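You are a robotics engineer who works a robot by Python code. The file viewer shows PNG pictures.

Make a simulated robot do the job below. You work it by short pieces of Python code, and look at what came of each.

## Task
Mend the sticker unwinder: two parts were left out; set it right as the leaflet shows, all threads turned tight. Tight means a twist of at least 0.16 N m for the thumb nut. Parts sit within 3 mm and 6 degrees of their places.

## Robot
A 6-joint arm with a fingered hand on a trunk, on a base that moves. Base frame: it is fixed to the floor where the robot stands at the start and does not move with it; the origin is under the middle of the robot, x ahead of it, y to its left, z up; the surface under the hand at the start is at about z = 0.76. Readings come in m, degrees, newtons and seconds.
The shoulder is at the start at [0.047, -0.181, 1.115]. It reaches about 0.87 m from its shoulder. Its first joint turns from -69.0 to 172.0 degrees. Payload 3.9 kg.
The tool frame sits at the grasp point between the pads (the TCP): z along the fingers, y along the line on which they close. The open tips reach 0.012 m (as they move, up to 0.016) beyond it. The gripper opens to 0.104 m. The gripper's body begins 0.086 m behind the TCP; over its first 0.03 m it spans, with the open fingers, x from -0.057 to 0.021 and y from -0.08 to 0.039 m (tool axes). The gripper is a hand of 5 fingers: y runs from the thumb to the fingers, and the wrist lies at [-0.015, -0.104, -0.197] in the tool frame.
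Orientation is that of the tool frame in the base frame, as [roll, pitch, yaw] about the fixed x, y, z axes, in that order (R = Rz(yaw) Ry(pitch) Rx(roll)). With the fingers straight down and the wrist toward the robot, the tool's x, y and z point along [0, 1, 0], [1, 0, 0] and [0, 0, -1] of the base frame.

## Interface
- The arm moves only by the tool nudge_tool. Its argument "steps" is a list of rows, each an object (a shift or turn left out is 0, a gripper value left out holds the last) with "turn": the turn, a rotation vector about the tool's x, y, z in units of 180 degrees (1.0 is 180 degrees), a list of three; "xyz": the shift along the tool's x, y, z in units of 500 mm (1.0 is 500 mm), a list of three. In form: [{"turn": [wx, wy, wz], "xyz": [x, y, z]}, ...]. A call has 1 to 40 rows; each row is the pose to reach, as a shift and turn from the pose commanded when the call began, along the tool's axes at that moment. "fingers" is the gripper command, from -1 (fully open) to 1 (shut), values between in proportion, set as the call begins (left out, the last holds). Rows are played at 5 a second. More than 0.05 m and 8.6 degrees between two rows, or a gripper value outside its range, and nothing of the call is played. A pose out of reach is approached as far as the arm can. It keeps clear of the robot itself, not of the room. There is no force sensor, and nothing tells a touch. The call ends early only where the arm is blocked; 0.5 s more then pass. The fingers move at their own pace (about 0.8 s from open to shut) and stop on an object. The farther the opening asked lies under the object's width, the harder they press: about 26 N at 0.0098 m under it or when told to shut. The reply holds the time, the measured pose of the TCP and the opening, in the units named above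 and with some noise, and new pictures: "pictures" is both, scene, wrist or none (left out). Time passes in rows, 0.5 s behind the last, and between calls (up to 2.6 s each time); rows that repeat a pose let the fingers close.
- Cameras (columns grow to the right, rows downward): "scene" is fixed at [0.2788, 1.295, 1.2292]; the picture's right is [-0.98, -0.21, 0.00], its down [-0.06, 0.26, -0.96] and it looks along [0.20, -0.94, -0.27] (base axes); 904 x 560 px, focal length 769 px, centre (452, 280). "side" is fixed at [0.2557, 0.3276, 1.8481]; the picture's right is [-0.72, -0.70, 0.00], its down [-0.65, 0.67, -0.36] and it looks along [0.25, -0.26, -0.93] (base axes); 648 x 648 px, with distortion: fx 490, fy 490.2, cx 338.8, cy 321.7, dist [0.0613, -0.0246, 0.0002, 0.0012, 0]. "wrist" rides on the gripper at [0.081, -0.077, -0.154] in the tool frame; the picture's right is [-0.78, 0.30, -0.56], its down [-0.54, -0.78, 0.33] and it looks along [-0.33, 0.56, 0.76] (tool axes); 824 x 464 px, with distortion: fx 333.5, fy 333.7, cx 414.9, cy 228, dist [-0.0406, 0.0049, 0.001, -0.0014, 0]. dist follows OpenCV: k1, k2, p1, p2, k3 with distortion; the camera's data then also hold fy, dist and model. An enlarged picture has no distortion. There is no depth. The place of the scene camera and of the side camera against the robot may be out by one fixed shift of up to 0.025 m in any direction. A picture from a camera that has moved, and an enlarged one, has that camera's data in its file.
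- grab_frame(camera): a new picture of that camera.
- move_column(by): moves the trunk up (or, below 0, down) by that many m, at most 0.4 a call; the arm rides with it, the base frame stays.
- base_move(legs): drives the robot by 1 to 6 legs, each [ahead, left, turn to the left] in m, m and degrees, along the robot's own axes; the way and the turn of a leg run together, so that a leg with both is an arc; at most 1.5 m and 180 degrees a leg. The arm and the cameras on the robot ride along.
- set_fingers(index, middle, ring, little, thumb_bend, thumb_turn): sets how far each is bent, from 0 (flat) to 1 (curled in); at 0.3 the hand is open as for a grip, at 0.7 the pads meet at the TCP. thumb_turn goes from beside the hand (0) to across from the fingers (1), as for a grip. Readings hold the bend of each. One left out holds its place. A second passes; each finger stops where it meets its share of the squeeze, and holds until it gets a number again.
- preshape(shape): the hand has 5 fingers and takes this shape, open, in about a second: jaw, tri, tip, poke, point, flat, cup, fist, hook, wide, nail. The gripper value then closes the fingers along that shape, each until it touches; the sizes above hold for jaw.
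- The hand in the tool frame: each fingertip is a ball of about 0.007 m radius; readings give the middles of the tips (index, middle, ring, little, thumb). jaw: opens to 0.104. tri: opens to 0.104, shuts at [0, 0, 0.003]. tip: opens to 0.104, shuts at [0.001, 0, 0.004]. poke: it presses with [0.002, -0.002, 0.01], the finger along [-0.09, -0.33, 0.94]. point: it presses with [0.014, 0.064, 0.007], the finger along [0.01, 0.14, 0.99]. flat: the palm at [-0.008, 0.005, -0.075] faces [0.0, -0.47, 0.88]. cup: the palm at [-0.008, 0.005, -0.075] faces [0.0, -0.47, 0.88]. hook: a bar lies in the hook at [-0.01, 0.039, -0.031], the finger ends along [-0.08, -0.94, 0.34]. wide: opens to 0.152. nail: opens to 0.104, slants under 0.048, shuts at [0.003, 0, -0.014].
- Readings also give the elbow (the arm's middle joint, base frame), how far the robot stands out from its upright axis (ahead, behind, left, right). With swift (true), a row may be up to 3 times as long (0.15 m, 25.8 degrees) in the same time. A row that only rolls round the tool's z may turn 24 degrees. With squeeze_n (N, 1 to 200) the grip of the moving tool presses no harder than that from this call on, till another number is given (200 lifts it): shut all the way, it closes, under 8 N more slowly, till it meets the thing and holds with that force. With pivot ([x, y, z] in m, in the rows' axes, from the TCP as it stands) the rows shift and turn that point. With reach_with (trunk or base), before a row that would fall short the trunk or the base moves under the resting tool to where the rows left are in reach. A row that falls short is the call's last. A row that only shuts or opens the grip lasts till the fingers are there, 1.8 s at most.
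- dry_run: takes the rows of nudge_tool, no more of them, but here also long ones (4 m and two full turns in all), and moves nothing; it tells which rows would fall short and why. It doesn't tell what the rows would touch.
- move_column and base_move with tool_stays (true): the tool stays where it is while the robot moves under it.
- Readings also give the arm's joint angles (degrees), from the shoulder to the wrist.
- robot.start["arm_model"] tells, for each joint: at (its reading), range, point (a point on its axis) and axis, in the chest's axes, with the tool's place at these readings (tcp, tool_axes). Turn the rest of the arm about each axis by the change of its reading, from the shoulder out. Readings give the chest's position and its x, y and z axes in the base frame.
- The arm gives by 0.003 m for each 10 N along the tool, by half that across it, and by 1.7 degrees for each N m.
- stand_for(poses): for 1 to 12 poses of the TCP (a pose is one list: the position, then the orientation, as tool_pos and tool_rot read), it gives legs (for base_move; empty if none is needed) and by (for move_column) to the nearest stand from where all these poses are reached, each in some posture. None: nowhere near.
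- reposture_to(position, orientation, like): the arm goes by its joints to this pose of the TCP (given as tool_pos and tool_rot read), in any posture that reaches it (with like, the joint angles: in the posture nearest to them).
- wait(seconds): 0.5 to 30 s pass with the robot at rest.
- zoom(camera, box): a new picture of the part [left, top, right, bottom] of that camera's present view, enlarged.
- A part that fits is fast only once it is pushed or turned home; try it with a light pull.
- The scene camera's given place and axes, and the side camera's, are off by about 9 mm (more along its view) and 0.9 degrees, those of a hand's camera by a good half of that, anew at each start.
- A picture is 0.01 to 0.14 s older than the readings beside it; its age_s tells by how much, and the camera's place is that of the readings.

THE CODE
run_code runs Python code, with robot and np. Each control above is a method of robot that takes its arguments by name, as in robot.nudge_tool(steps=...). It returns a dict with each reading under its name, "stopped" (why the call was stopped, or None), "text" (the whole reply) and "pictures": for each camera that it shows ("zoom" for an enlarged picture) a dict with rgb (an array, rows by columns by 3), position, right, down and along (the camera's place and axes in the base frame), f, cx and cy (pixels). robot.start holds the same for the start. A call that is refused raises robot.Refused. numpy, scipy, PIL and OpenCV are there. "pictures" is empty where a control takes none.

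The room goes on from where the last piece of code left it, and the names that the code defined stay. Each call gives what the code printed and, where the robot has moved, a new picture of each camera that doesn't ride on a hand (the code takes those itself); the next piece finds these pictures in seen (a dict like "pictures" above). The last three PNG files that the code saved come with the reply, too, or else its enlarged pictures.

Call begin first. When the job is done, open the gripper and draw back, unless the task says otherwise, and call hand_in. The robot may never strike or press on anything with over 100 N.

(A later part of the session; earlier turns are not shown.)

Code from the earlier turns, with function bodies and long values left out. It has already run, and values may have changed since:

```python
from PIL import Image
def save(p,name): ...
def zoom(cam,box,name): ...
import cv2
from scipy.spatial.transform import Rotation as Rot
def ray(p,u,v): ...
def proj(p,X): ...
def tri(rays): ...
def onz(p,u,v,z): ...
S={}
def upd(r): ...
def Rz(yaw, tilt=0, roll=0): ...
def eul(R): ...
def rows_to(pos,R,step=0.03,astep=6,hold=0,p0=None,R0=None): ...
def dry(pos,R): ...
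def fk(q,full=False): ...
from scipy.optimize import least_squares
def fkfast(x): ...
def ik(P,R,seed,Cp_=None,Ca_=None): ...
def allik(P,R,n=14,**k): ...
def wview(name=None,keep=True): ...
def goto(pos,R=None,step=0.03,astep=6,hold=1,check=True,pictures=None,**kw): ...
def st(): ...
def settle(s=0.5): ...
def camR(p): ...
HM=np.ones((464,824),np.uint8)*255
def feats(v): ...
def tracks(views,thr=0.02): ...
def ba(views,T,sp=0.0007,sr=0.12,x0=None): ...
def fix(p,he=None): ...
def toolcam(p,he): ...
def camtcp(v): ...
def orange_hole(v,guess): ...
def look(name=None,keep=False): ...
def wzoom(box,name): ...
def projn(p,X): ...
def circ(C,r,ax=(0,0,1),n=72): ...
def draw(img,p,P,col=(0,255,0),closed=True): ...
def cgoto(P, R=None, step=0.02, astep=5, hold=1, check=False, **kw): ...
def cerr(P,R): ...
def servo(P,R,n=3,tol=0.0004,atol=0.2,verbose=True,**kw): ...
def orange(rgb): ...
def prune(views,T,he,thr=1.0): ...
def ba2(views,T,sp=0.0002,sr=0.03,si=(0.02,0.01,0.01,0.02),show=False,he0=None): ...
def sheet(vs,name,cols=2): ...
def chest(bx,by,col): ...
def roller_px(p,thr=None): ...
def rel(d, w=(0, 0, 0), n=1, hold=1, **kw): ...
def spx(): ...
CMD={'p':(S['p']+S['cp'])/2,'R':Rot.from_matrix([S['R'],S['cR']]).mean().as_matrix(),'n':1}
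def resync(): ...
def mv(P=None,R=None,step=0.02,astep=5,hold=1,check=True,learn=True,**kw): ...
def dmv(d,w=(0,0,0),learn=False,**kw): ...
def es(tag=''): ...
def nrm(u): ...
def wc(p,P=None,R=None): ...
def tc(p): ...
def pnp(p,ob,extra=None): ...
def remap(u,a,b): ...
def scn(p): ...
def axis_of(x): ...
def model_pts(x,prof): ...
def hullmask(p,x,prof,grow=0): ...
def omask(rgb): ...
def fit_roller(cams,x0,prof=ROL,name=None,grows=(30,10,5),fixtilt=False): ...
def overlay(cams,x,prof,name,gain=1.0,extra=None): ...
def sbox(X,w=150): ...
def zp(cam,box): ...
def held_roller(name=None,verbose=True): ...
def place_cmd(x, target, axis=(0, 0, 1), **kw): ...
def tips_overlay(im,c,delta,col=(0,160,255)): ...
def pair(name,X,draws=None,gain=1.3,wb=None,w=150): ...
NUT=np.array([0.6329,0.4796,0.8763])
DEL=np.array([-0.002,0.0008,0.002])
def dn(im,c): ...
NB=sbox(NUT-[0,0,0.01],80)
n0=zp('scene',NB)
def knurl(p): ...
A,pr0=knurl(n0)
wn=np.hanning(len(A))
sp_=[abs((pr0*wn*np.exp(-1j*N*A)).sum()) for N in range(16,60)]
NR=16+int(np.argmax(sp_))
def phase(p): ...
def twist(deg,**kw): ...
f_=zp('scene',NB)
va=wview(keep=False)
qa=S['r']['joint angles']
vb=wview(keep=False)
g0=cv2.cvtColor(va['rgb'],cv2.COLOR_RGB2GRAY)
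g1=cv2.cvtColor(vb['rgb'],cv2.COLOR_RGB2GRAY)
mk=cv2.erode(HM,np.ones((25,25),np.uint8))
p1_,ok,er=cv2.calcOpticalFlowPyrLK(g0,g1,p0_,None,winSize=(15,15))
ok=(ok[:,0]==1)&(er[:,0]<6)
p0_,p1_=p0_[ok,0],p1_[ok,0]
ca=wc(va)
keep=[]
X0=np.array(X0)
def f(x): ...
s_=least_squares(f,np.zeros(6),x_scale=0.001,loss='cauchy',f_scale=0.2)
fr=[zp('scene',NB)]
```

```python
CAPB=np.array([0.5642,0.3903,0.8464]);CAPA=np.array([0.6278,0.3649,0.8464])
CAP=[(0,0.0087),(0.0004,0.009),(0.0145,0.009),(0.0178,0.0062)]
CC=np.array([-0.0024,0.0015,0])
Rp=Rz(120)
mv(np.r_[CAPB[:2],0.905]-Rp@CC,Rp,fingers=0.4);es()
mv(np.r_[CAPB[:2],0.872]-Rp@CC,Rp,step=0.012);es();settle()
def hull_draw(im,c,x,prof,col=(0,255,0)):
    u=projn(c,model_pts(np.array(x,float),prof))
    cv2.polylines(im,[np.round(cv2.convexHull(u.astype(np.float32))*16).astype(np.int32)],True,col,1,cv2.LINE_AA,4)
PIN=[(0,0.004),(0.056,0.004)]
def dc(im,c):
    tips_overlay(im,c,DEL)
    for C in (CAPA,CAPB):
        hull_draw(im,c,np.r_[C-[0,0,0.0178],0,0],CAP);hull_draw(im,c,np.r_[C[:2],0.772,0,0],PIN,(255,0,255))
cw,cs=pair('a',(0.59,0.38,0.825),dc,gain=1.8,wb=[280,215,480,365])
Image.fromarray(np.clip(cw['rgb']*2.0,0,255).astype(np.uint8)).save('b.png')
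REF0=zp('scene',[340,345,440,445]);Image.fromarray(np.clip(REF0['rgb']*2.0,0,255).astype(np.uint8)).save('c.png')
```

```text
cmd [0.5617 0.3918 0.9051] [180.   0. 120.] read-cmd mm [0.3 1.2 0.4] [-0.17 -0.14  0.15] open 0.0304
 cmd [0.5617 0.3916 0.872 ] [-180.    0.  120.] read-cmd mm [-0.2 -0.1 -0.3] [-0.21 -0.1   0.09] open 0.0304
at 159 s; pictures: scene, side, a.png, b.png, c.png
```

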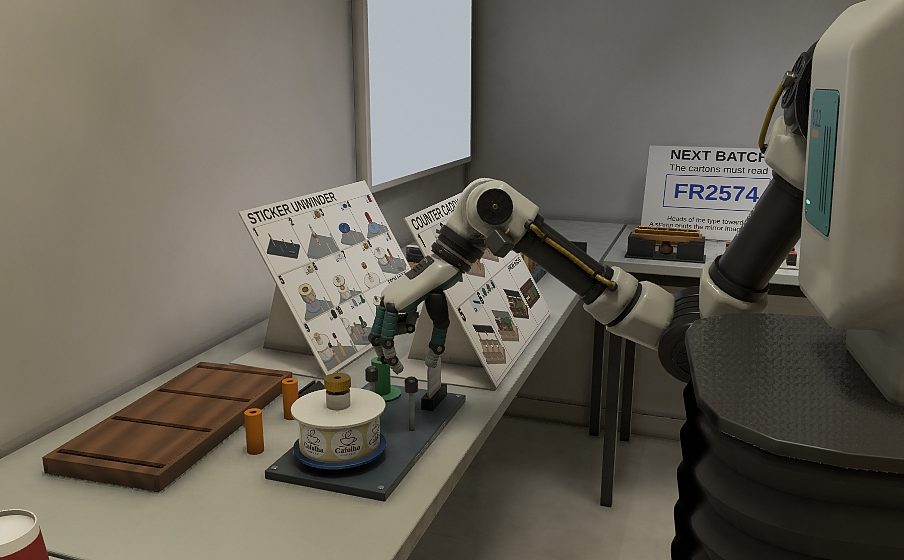

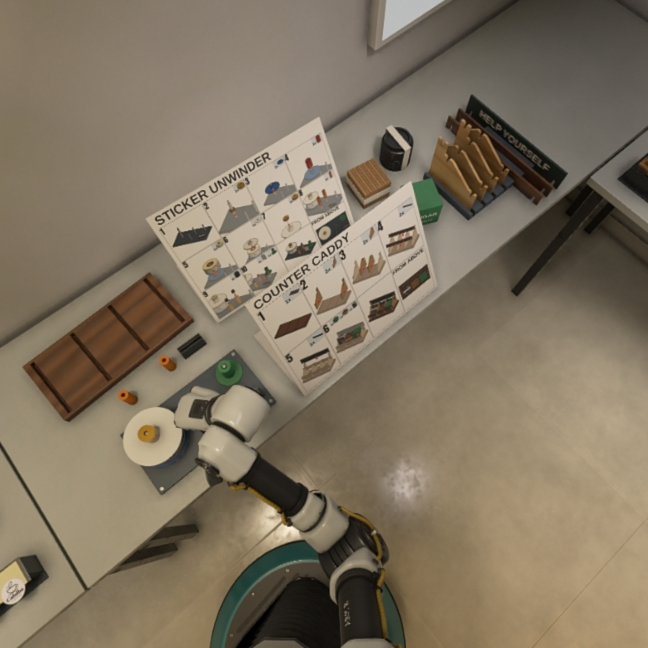

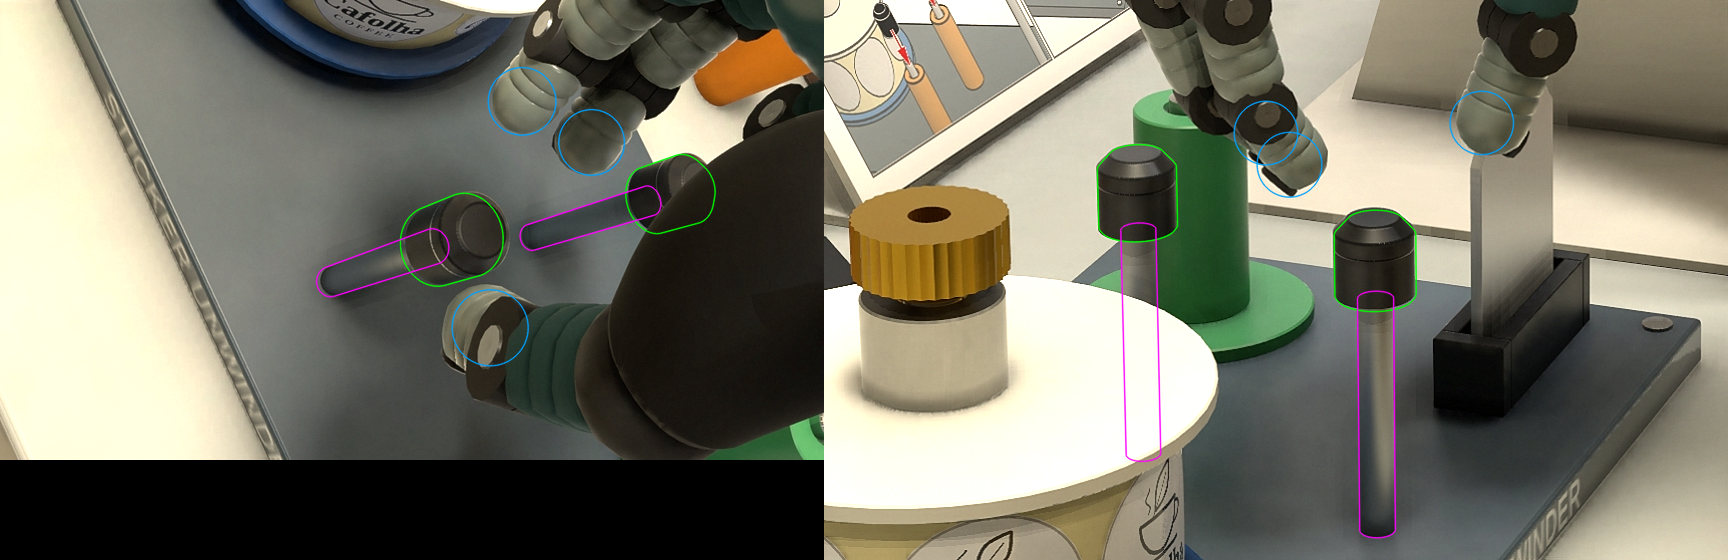

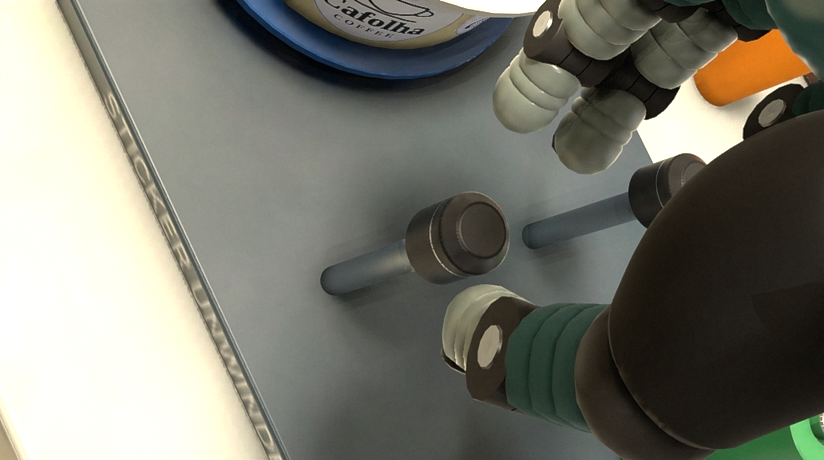

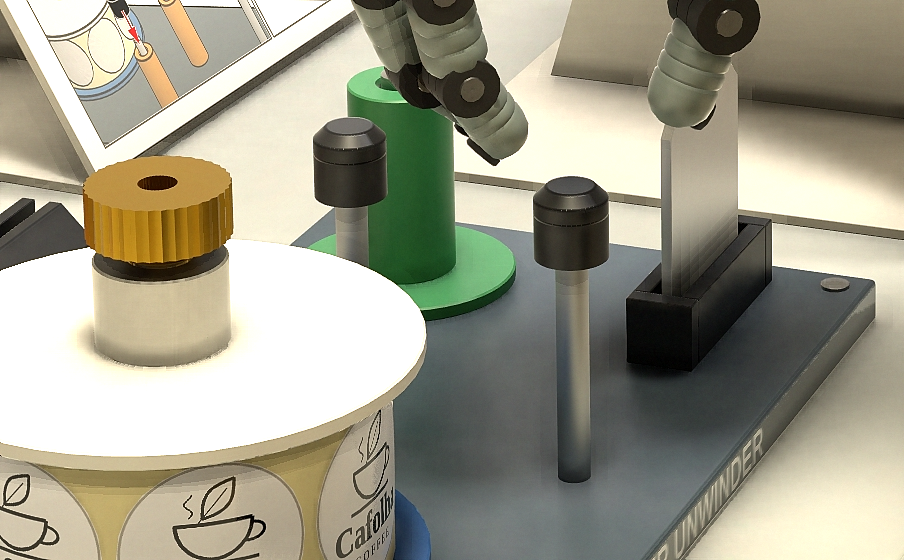

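```python
CAP=[(0,0.0086),(0.0004,0.0089),(0.0147,0.0089),(0.018,0.0061)]
corr=Rp@np.array([-0.93,0.36,0])*0.001
mv(np.r_[CAPB[:2],0.842]-Rp@CC+corr,Rp,step=0.008);es();settle()
cw,cs=pair('a',(0.59,0.38,0.825),dc,gain=1.8)
mv(hold=7,fingers=1,squeeze_n=12);settle();es();print(S['r']['fingertips'])
cw,cs=pair('b',(0.59,0.38,0.825),None,gain=1.8)
```

```text
cmd [0.5624 0.3911 0.8419] [180.   0. 120.] read-cmd mm [-0.3  0.6 -0.6] [-0.13 -0.1   0.09] open 0.0304
 cmd [0.5624 0.3911 0.8419] [180.   0. 120.] read-cmd mm [ 0.   0.2 -2.1] [-0.11 -0.14  0.05] open 0.0096
[[0.009, 0.0102, 0.005], [-0.008, 0.0141, 0.0033], [-0.0251, -0.0051, -0.0646], [-0.0372, -0.0059, -0.071], [-0.0006, -0.0124, 0.0031]]
at 164 s; pictures: scene, side, a.png, b.png
```

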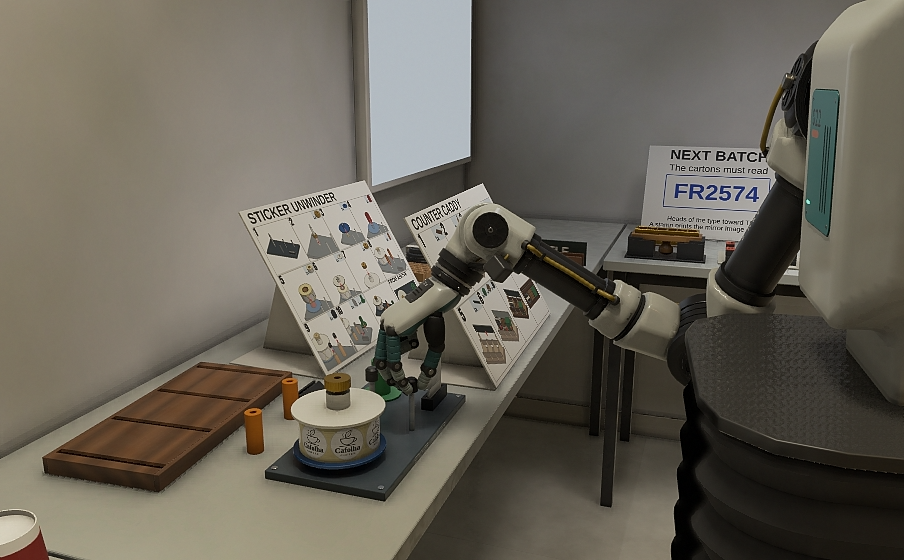

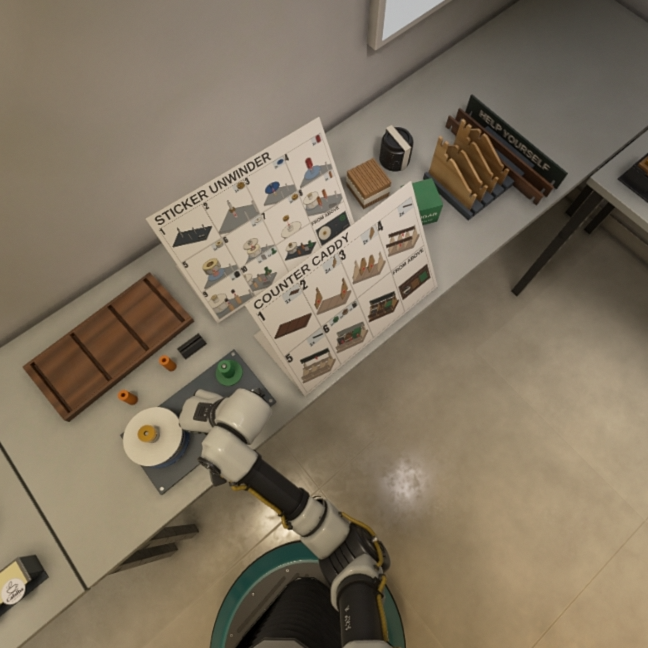

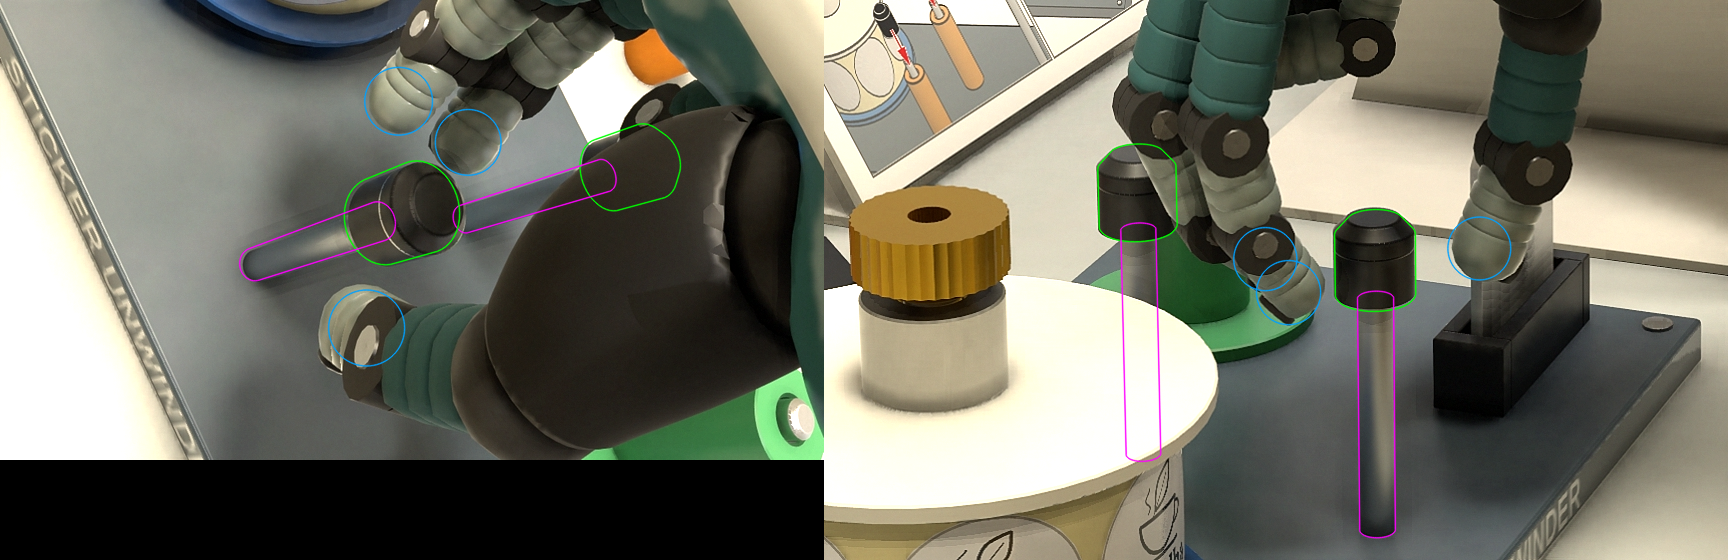

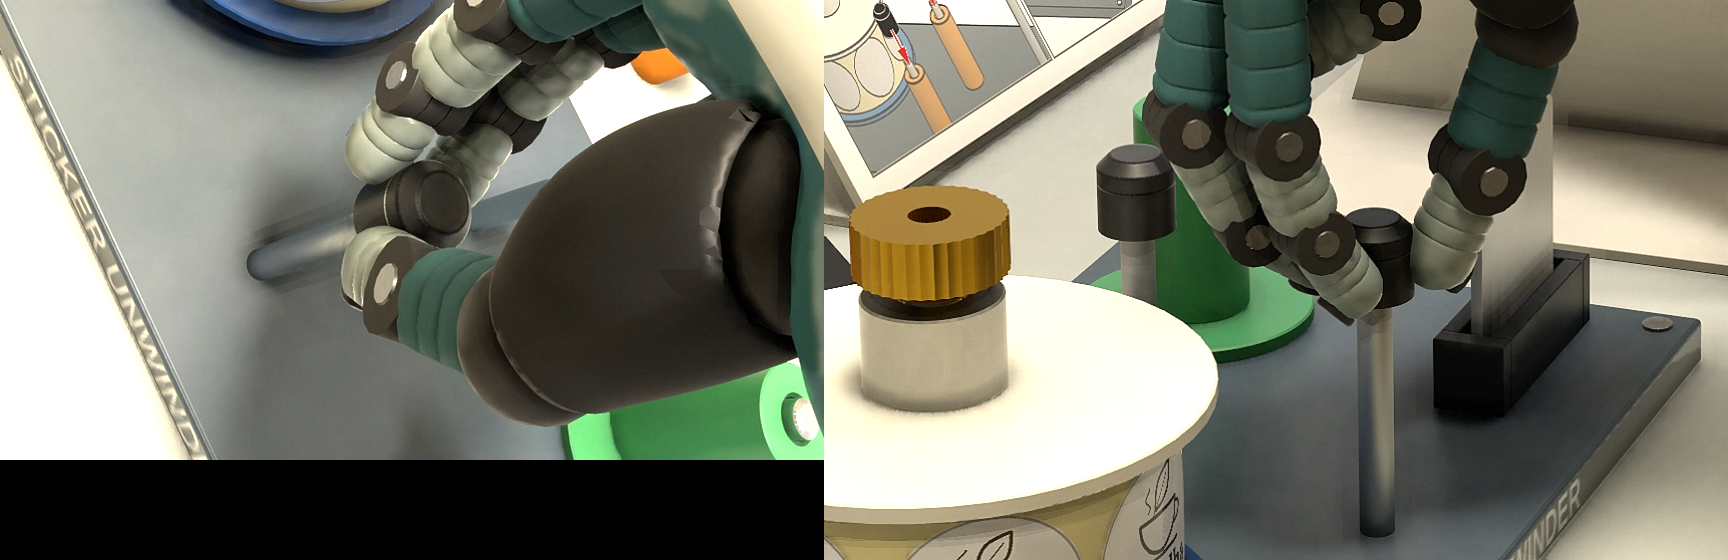

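```python
def strip(fr,name,crop=None,gain=1.8,cols=None):
    ims=[np.clip((f['rgb'] if crop is None else f['rgb'][crop[1]:crop[3],crop[0]:crop[2]])*gain,0,255).astype(np.uint8) for f in fr]
    cols=cols or len(ims)
    while len(ims)%cols: ims.append(ims[0]*0)
    Image.fromarray(np.vstack([np.hstack(ims[i:i+cols]) for i in range(0,len(ims),cols)])).save(name+'.png')
BB=sbox((0.564,0.39,0.83),150)
fr=[zp('scene',BB)]
for i in range(4):
    dmv([0,0,0.002]);es();fr.append(zp('scene',BB))
strip(fr,'a',(300,60,620,540))
```

```text
cmd [0.5624 0.3911 0.8439] [180.   0. 120.] read-cmd mm [-0.3  0.5 -2.5] [-0.01 -0.09  0.05] open 0.0087
 cmd [0.5624 0.3911 0.8459] [180.   0. 120.] read-cmd mm [-0.2 -0.4  0.8] [-0.08 -0.19  0.05] open 0.0098
 cmd [0.5624 0.3911 0.8479] [180.   0. 120.] read-cmd mm [ 0.5  0.6 -1.2] [-0.11 -0.07 -0.02] open 0.0083
 cmd [0.5624 0.3911 0.8499] [180.   0. 120.] read-cmd mm [0.4 0.3 0.5] [-0.19 -0.21  0.05] open 0.0082
at 167 s; pictures: scene, side, a.png
```

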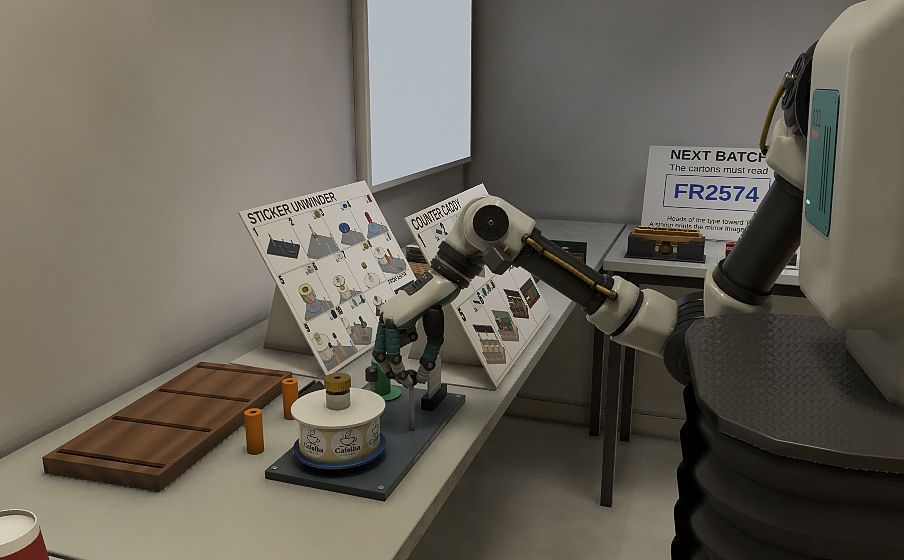

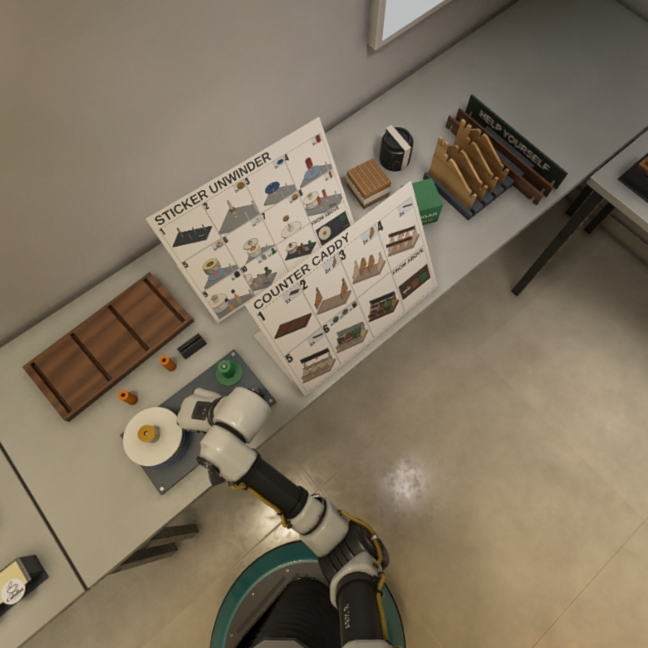

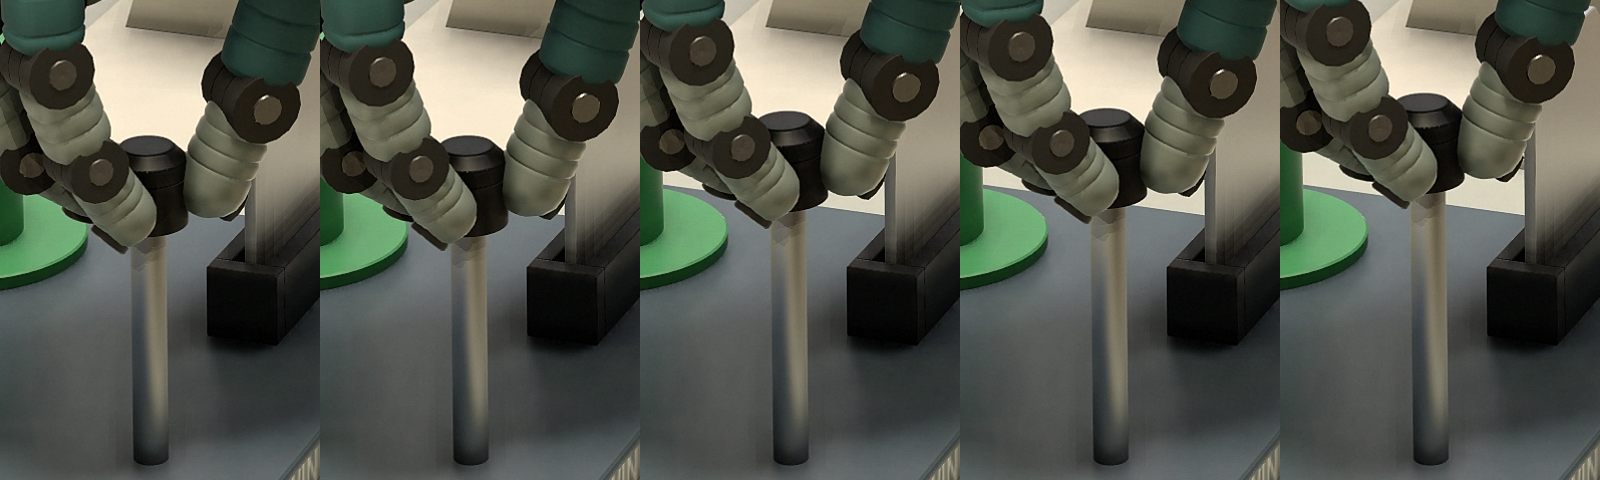

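```python
dmv([0,0,0.006],step=0.002);es();fr=[zp('scene',BB)]
dmv([0,0,0.014],step=0.005);es();settle()
cw,cs=pair('b',(0.564,0.39,0.84),None,gain=1.8,w=110)
strip(fr,'a')
```

```text
cmd [0.5624 0.3911 0.8559] [180.   0. 120.] read-cmd mm [ 0.4 -0.3 -0.2] [-0.18 -0.16  0.06] open 0.009
 cmd [0.5624 0.3911 0.8699] [180.   0. 120.] read-cmd mm [ 0.4  1.2 -0.6] [-0.16 -0.22  0.04] open 0.009
at 170 s; pictures: scene, side, b.png, a.png
```

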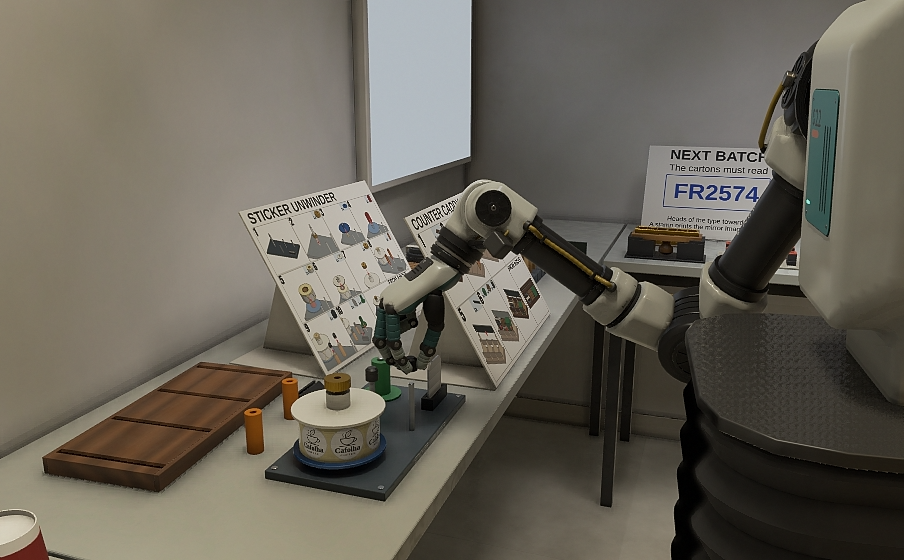

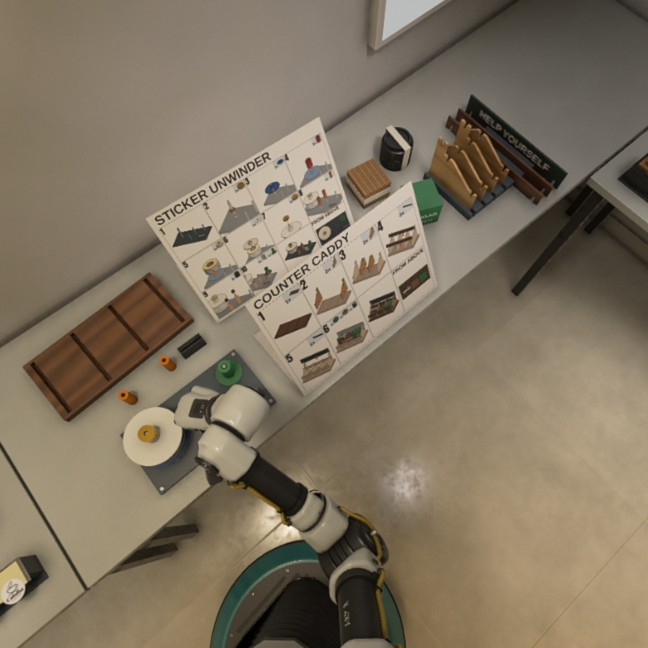

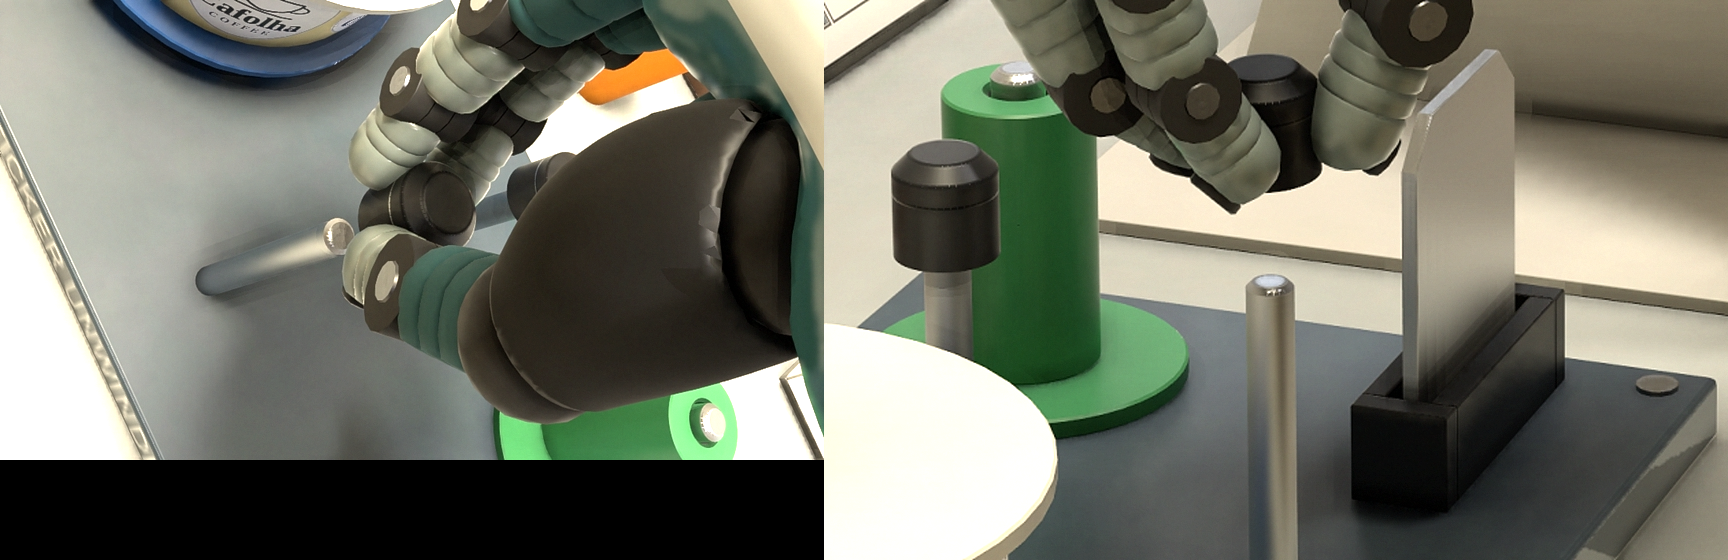

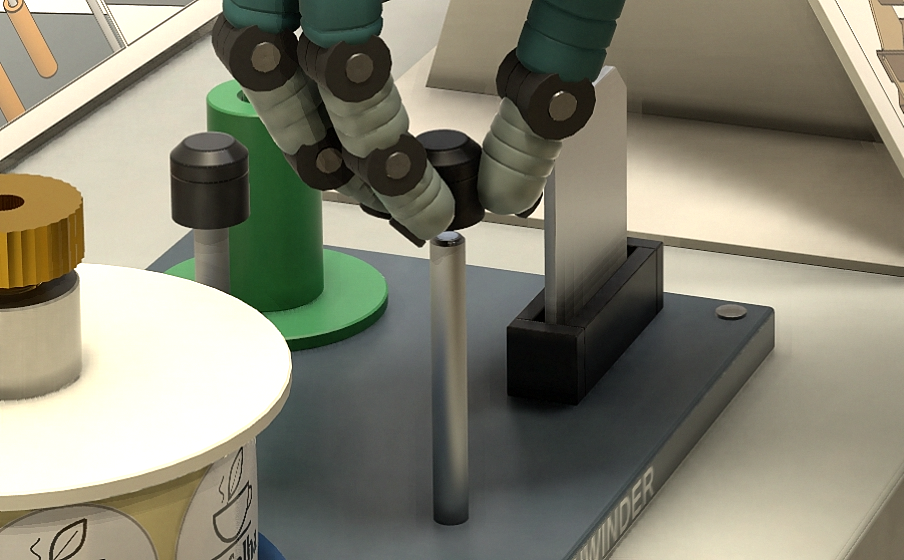

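```python
c=scn(fr[0]);o,d=ray(c,449,236);t=(np.r_[CAPB[:2],0.84]-o)@d;print('pin top',o+d*((CAPB[1]-o[1])/d[1]))
mv((0.565,0.395,0.925),Rp);es()
PB=np.array([0.725,0.585,0.7588])
mv(np.r_[PB[:2],0.925]-Rp@CC,Rp);es()
mv(np.r_[PB[:2],0.80]-Rp@CC,Rp);es()
mv(np.r_[PB[:2],0.777]-Rp@CC,Rp,step=0.008);es();settle()
def dcap(P):
    def f(im,c): hull_draw(im,c,np.r_[P,0,0],CAP)
    return f
cw,cs=pair('a',PB+[0,0,0.015],dcap(PB),gain=1.5,w=110)
```

```text
pin top [0.5641 0.3903 0.8399]
 cmd [0.565 0.395 0.925] [180.   0. 120.] read-cmd mm [0.1 0.2 0.3] [-0.22 -0.22 -0.01] open 0.009
 cmd [0.7225 0.5865 0.925 ] [-180.   -0.  120.] read-cmd mm [0.3 1.1 0.1] [0.02 0.09 0.05] open 0.0092
 cmd [0.7226 0.5863 0.7997] [180.  -0. 120.] read-cmd mm [ 0.7 -0.  -1.6] [0.09 0.02 0.08] open 0.0093
 cmd [0.7226 0.5863 0.7771] [180.  -0. 120.] read-cmd mm [ 0.7 -0.4  0.4] [0.11 0.03 0.14] open 0.0093
at 177 s; pictures: scene, side, a.png
```

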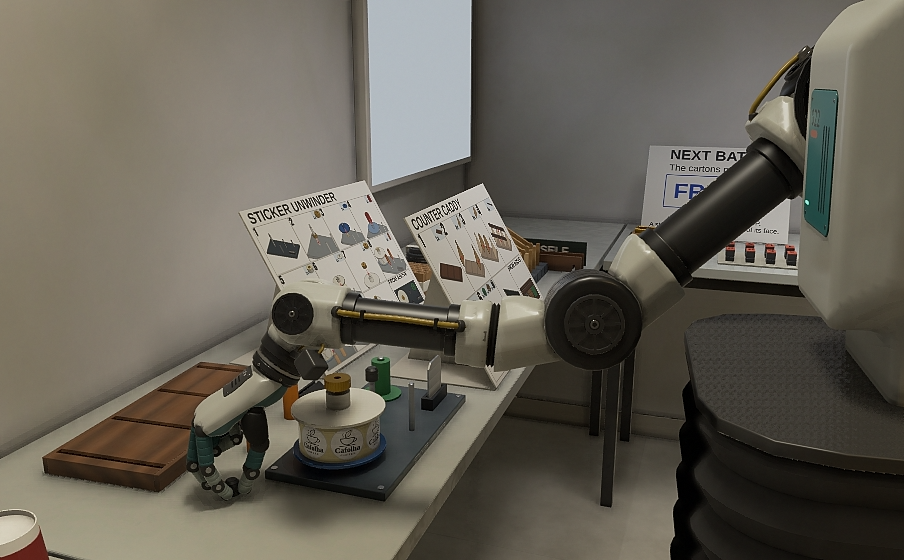

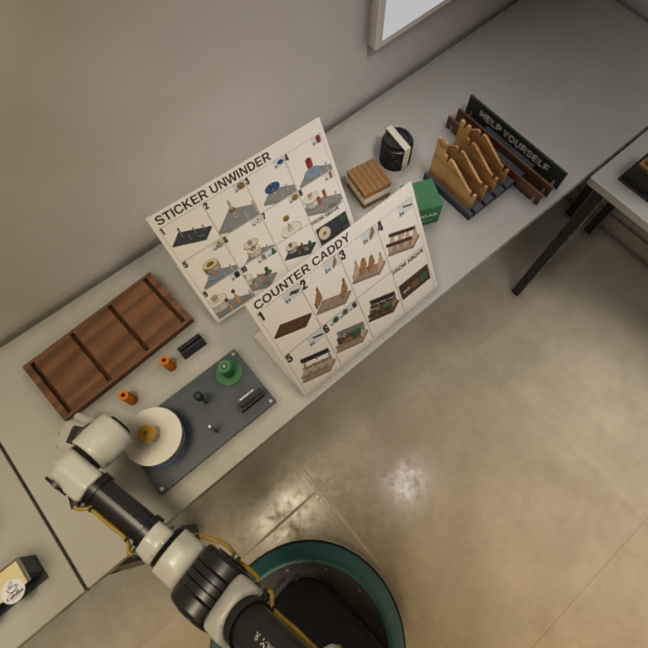

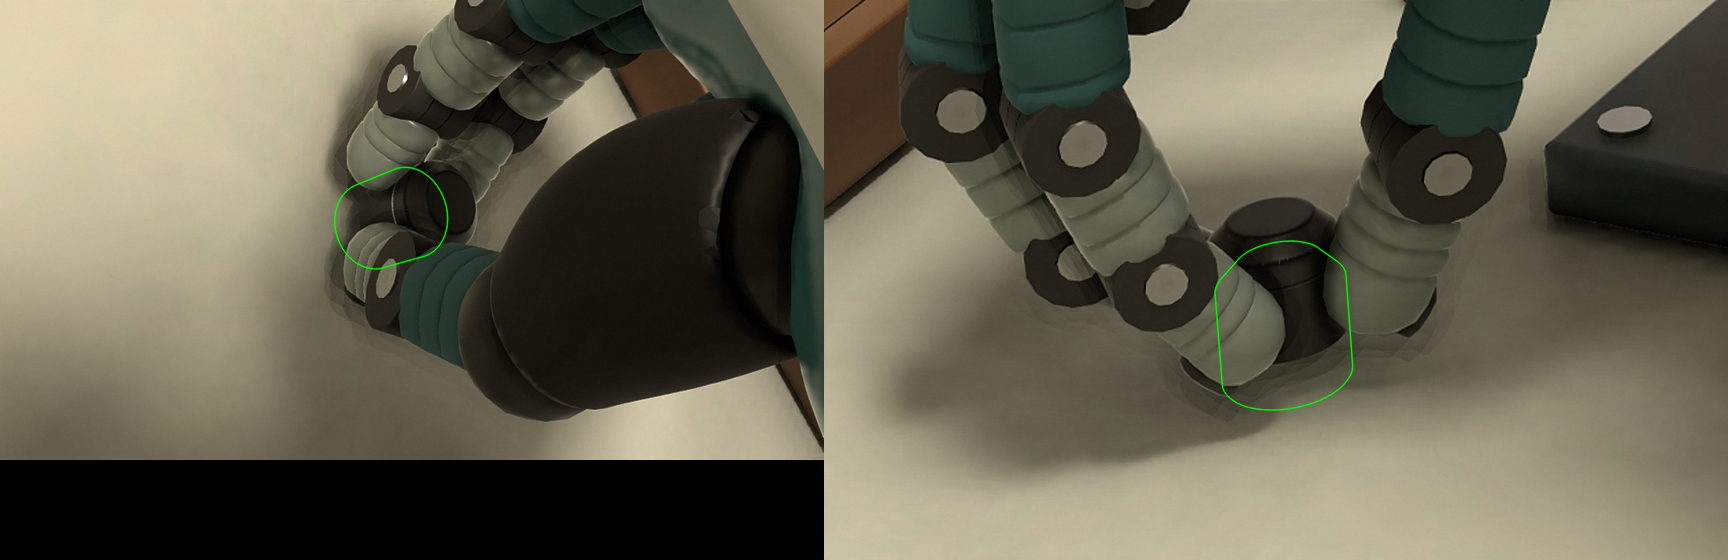

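```python
dmv([0,0,-0.0065],step=0.003);es()
cw,cs=pair('a',PB+[0,0,0.015],dcap(PB),gain=1.5,w=110)
mv(hold=2,fingers=1,squeeze_n=4)
mv(hold=4,fingers=0.4,squeeze_n=8);es()
PBgrip=(CMD['p'].copy(),CMD['R'].copy())
cw,cs=pair('b',PB+[0,0,0.015],dcap(PB),gain=1.5,w=110)
mv(CMD['p']+[0,0,0.035],step=0.008);es()
cw,cs=pair('c',PB+[0,0,0.015],dcap(PB),gain=1.5,w=110)
```

```text
cmd [0.7226 0.5863 0.7706] [180.  -0. 120.] read-cmd mm [0.3 0.  2. ] [ 0.06 -0.02  0.04] open 0.0094
 cmd [0.7226 0.5863 0.7706] [180.  -0. 120.] read-cmd mm [-0.  -0.   1.7] [ 0.02 -0.14 -0.02] open 0.0306
 cmd [0.7227 0.5862 0.8055] [180.  -0. 120.] read-cmd mm [ 0.4 -0.1 -0.2] [-0.02 -0.14 -0.07] open 0.03
at 183 s; pictures: scene, side, a.png, b.png, c.png
```

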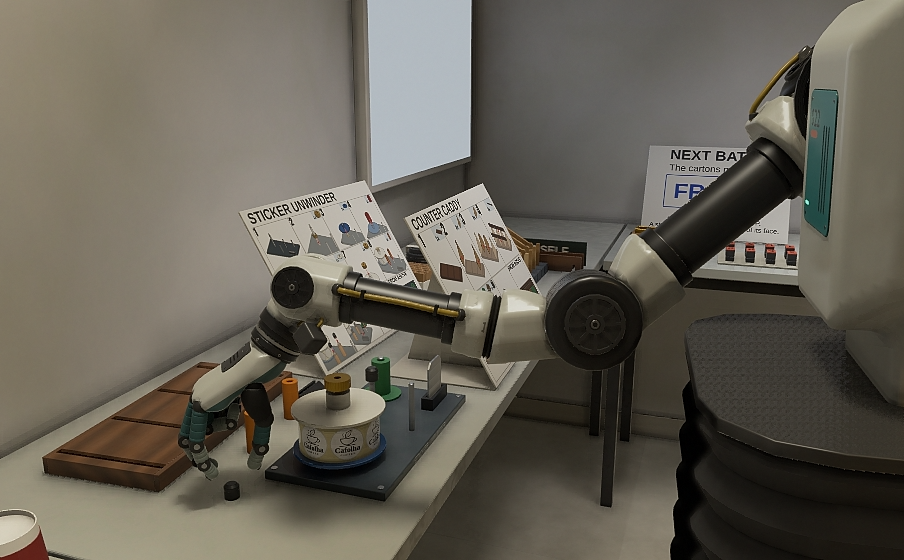

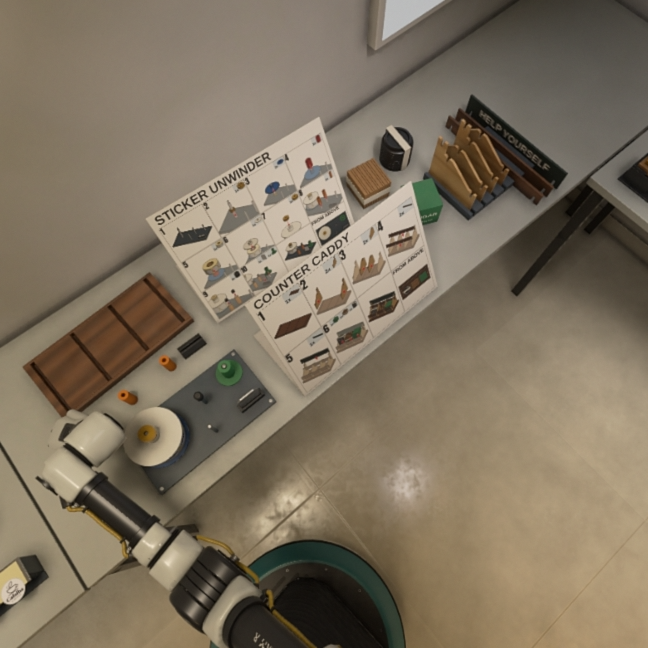

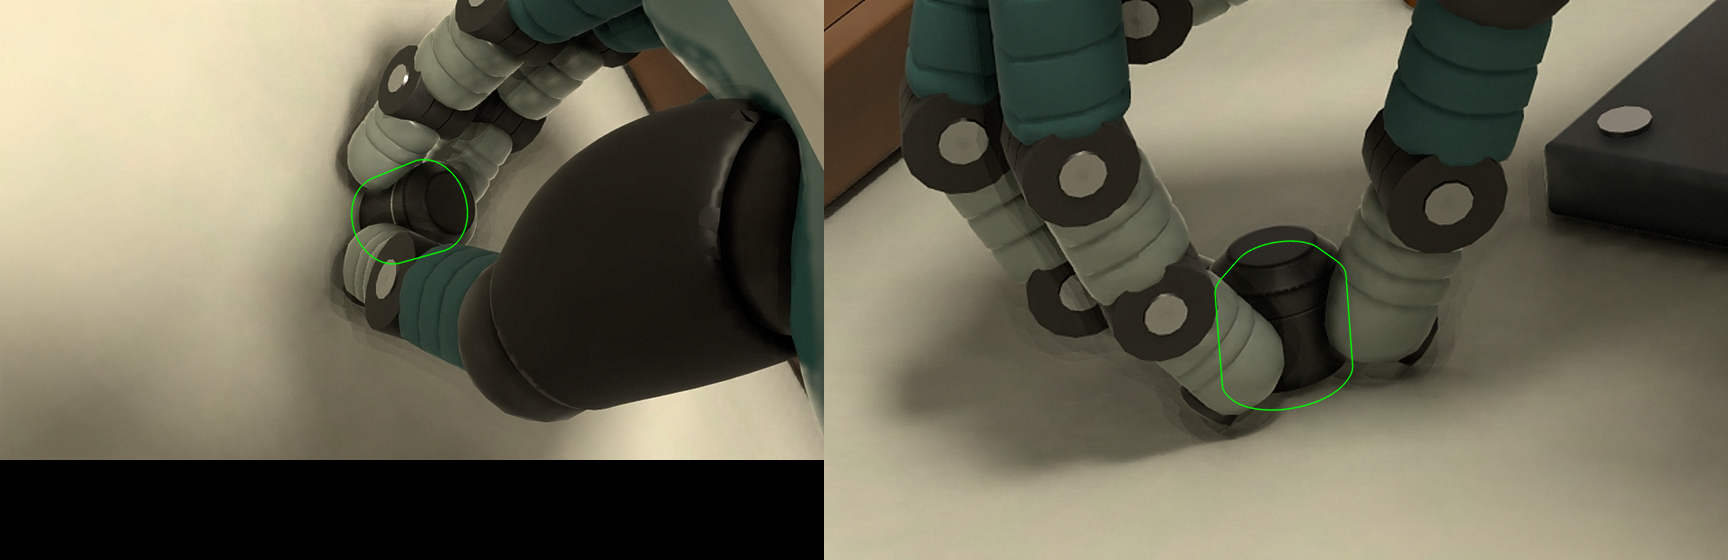

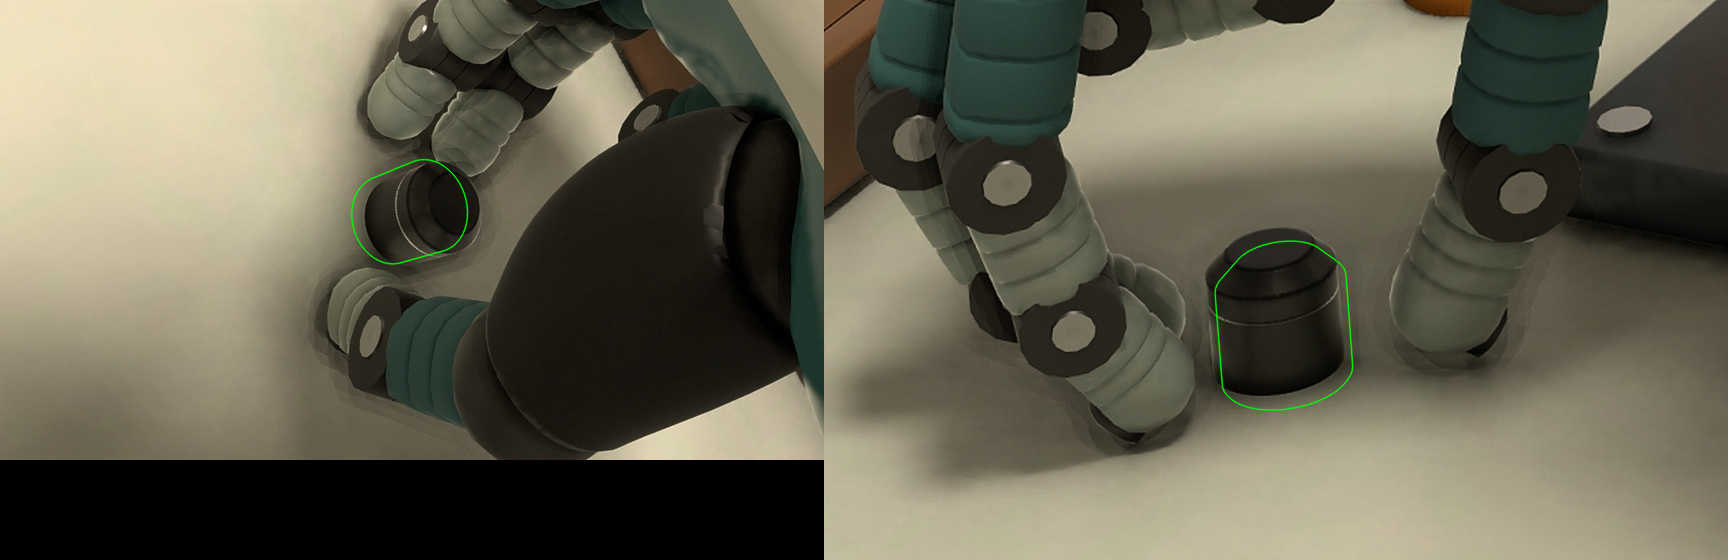

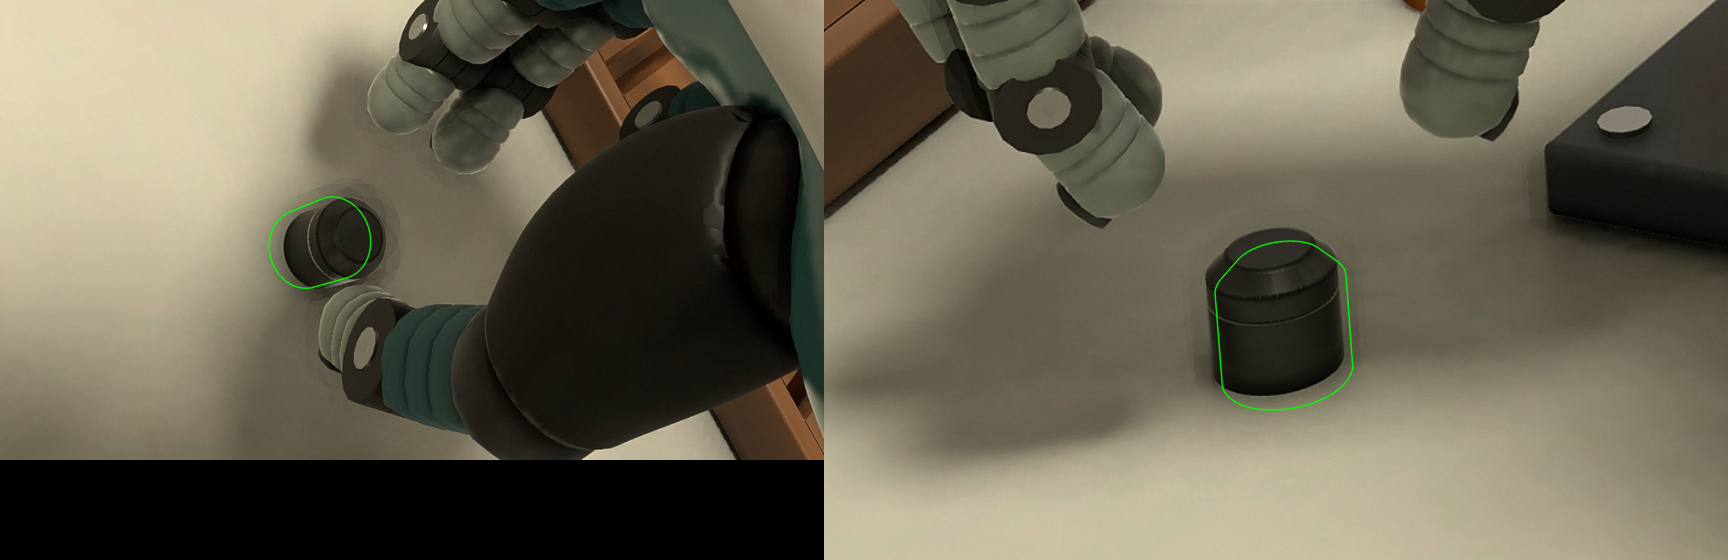

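```python
mv((0.7227,0.5862,0.925),Rp);es()
mv(np.r_[CAPA[:2],0.925]-Rp@CC,Rp);es()
mv(np.r_[CAPA[:2],0.872]-Rp@CC+corr,Rp,step=0.015);es();settle()
def dA(im,c):
    tips_overlay(im,c,DEL)
    hull_draw(im,c,np.r_[CAPA-[0,0,0.018],0,0],CAP)
    for C in (CAPA,CAPB): hull_draw(im,c,np.r_[C[:2],0.772,0,0],PIN,(255,0,255))
cw,cs=pair('a',(0.61,0.37,0.835),dA,gain=1.8,wb=[280,215,480,365])
mv(np.r_[CAPA[:2],0.8432]-Rp@CC+corr,Rp,step=0.008);es();settle()
cw,cs=pair('b',(0.61,0.37,0.835),dA,gain=1.8)
```

```text
cmd [0.7226 0.5861 0.9248] [180.   0. 120.] read-cmd mm [-0.7 -0.7 -1. ] [-0.01 -0.14 -0.  ] open 0.03
 cmd [0.6252 0.3662 0.9253] [180.   0. 120.] read-cmd mm [-0.6 -0.1  1.6] [ 0.01 -0.08 -0.01] open 0.03
 cmd [0.626  0.3655 0.8719] [180.   0. 120.] read-cmd mm [-0.3 -0.6 -0.3] [-0.02 -0.07  0.03] open 0.03
 cmd [0.626  0.3656 0.8432] [180.   0. 120.] read-cmd mm [-0.4 -0.1  0.2] [-0.   -0.07  0.07] open 0.03
at 191 s; pictures: scene, side, a.png, b.png
```

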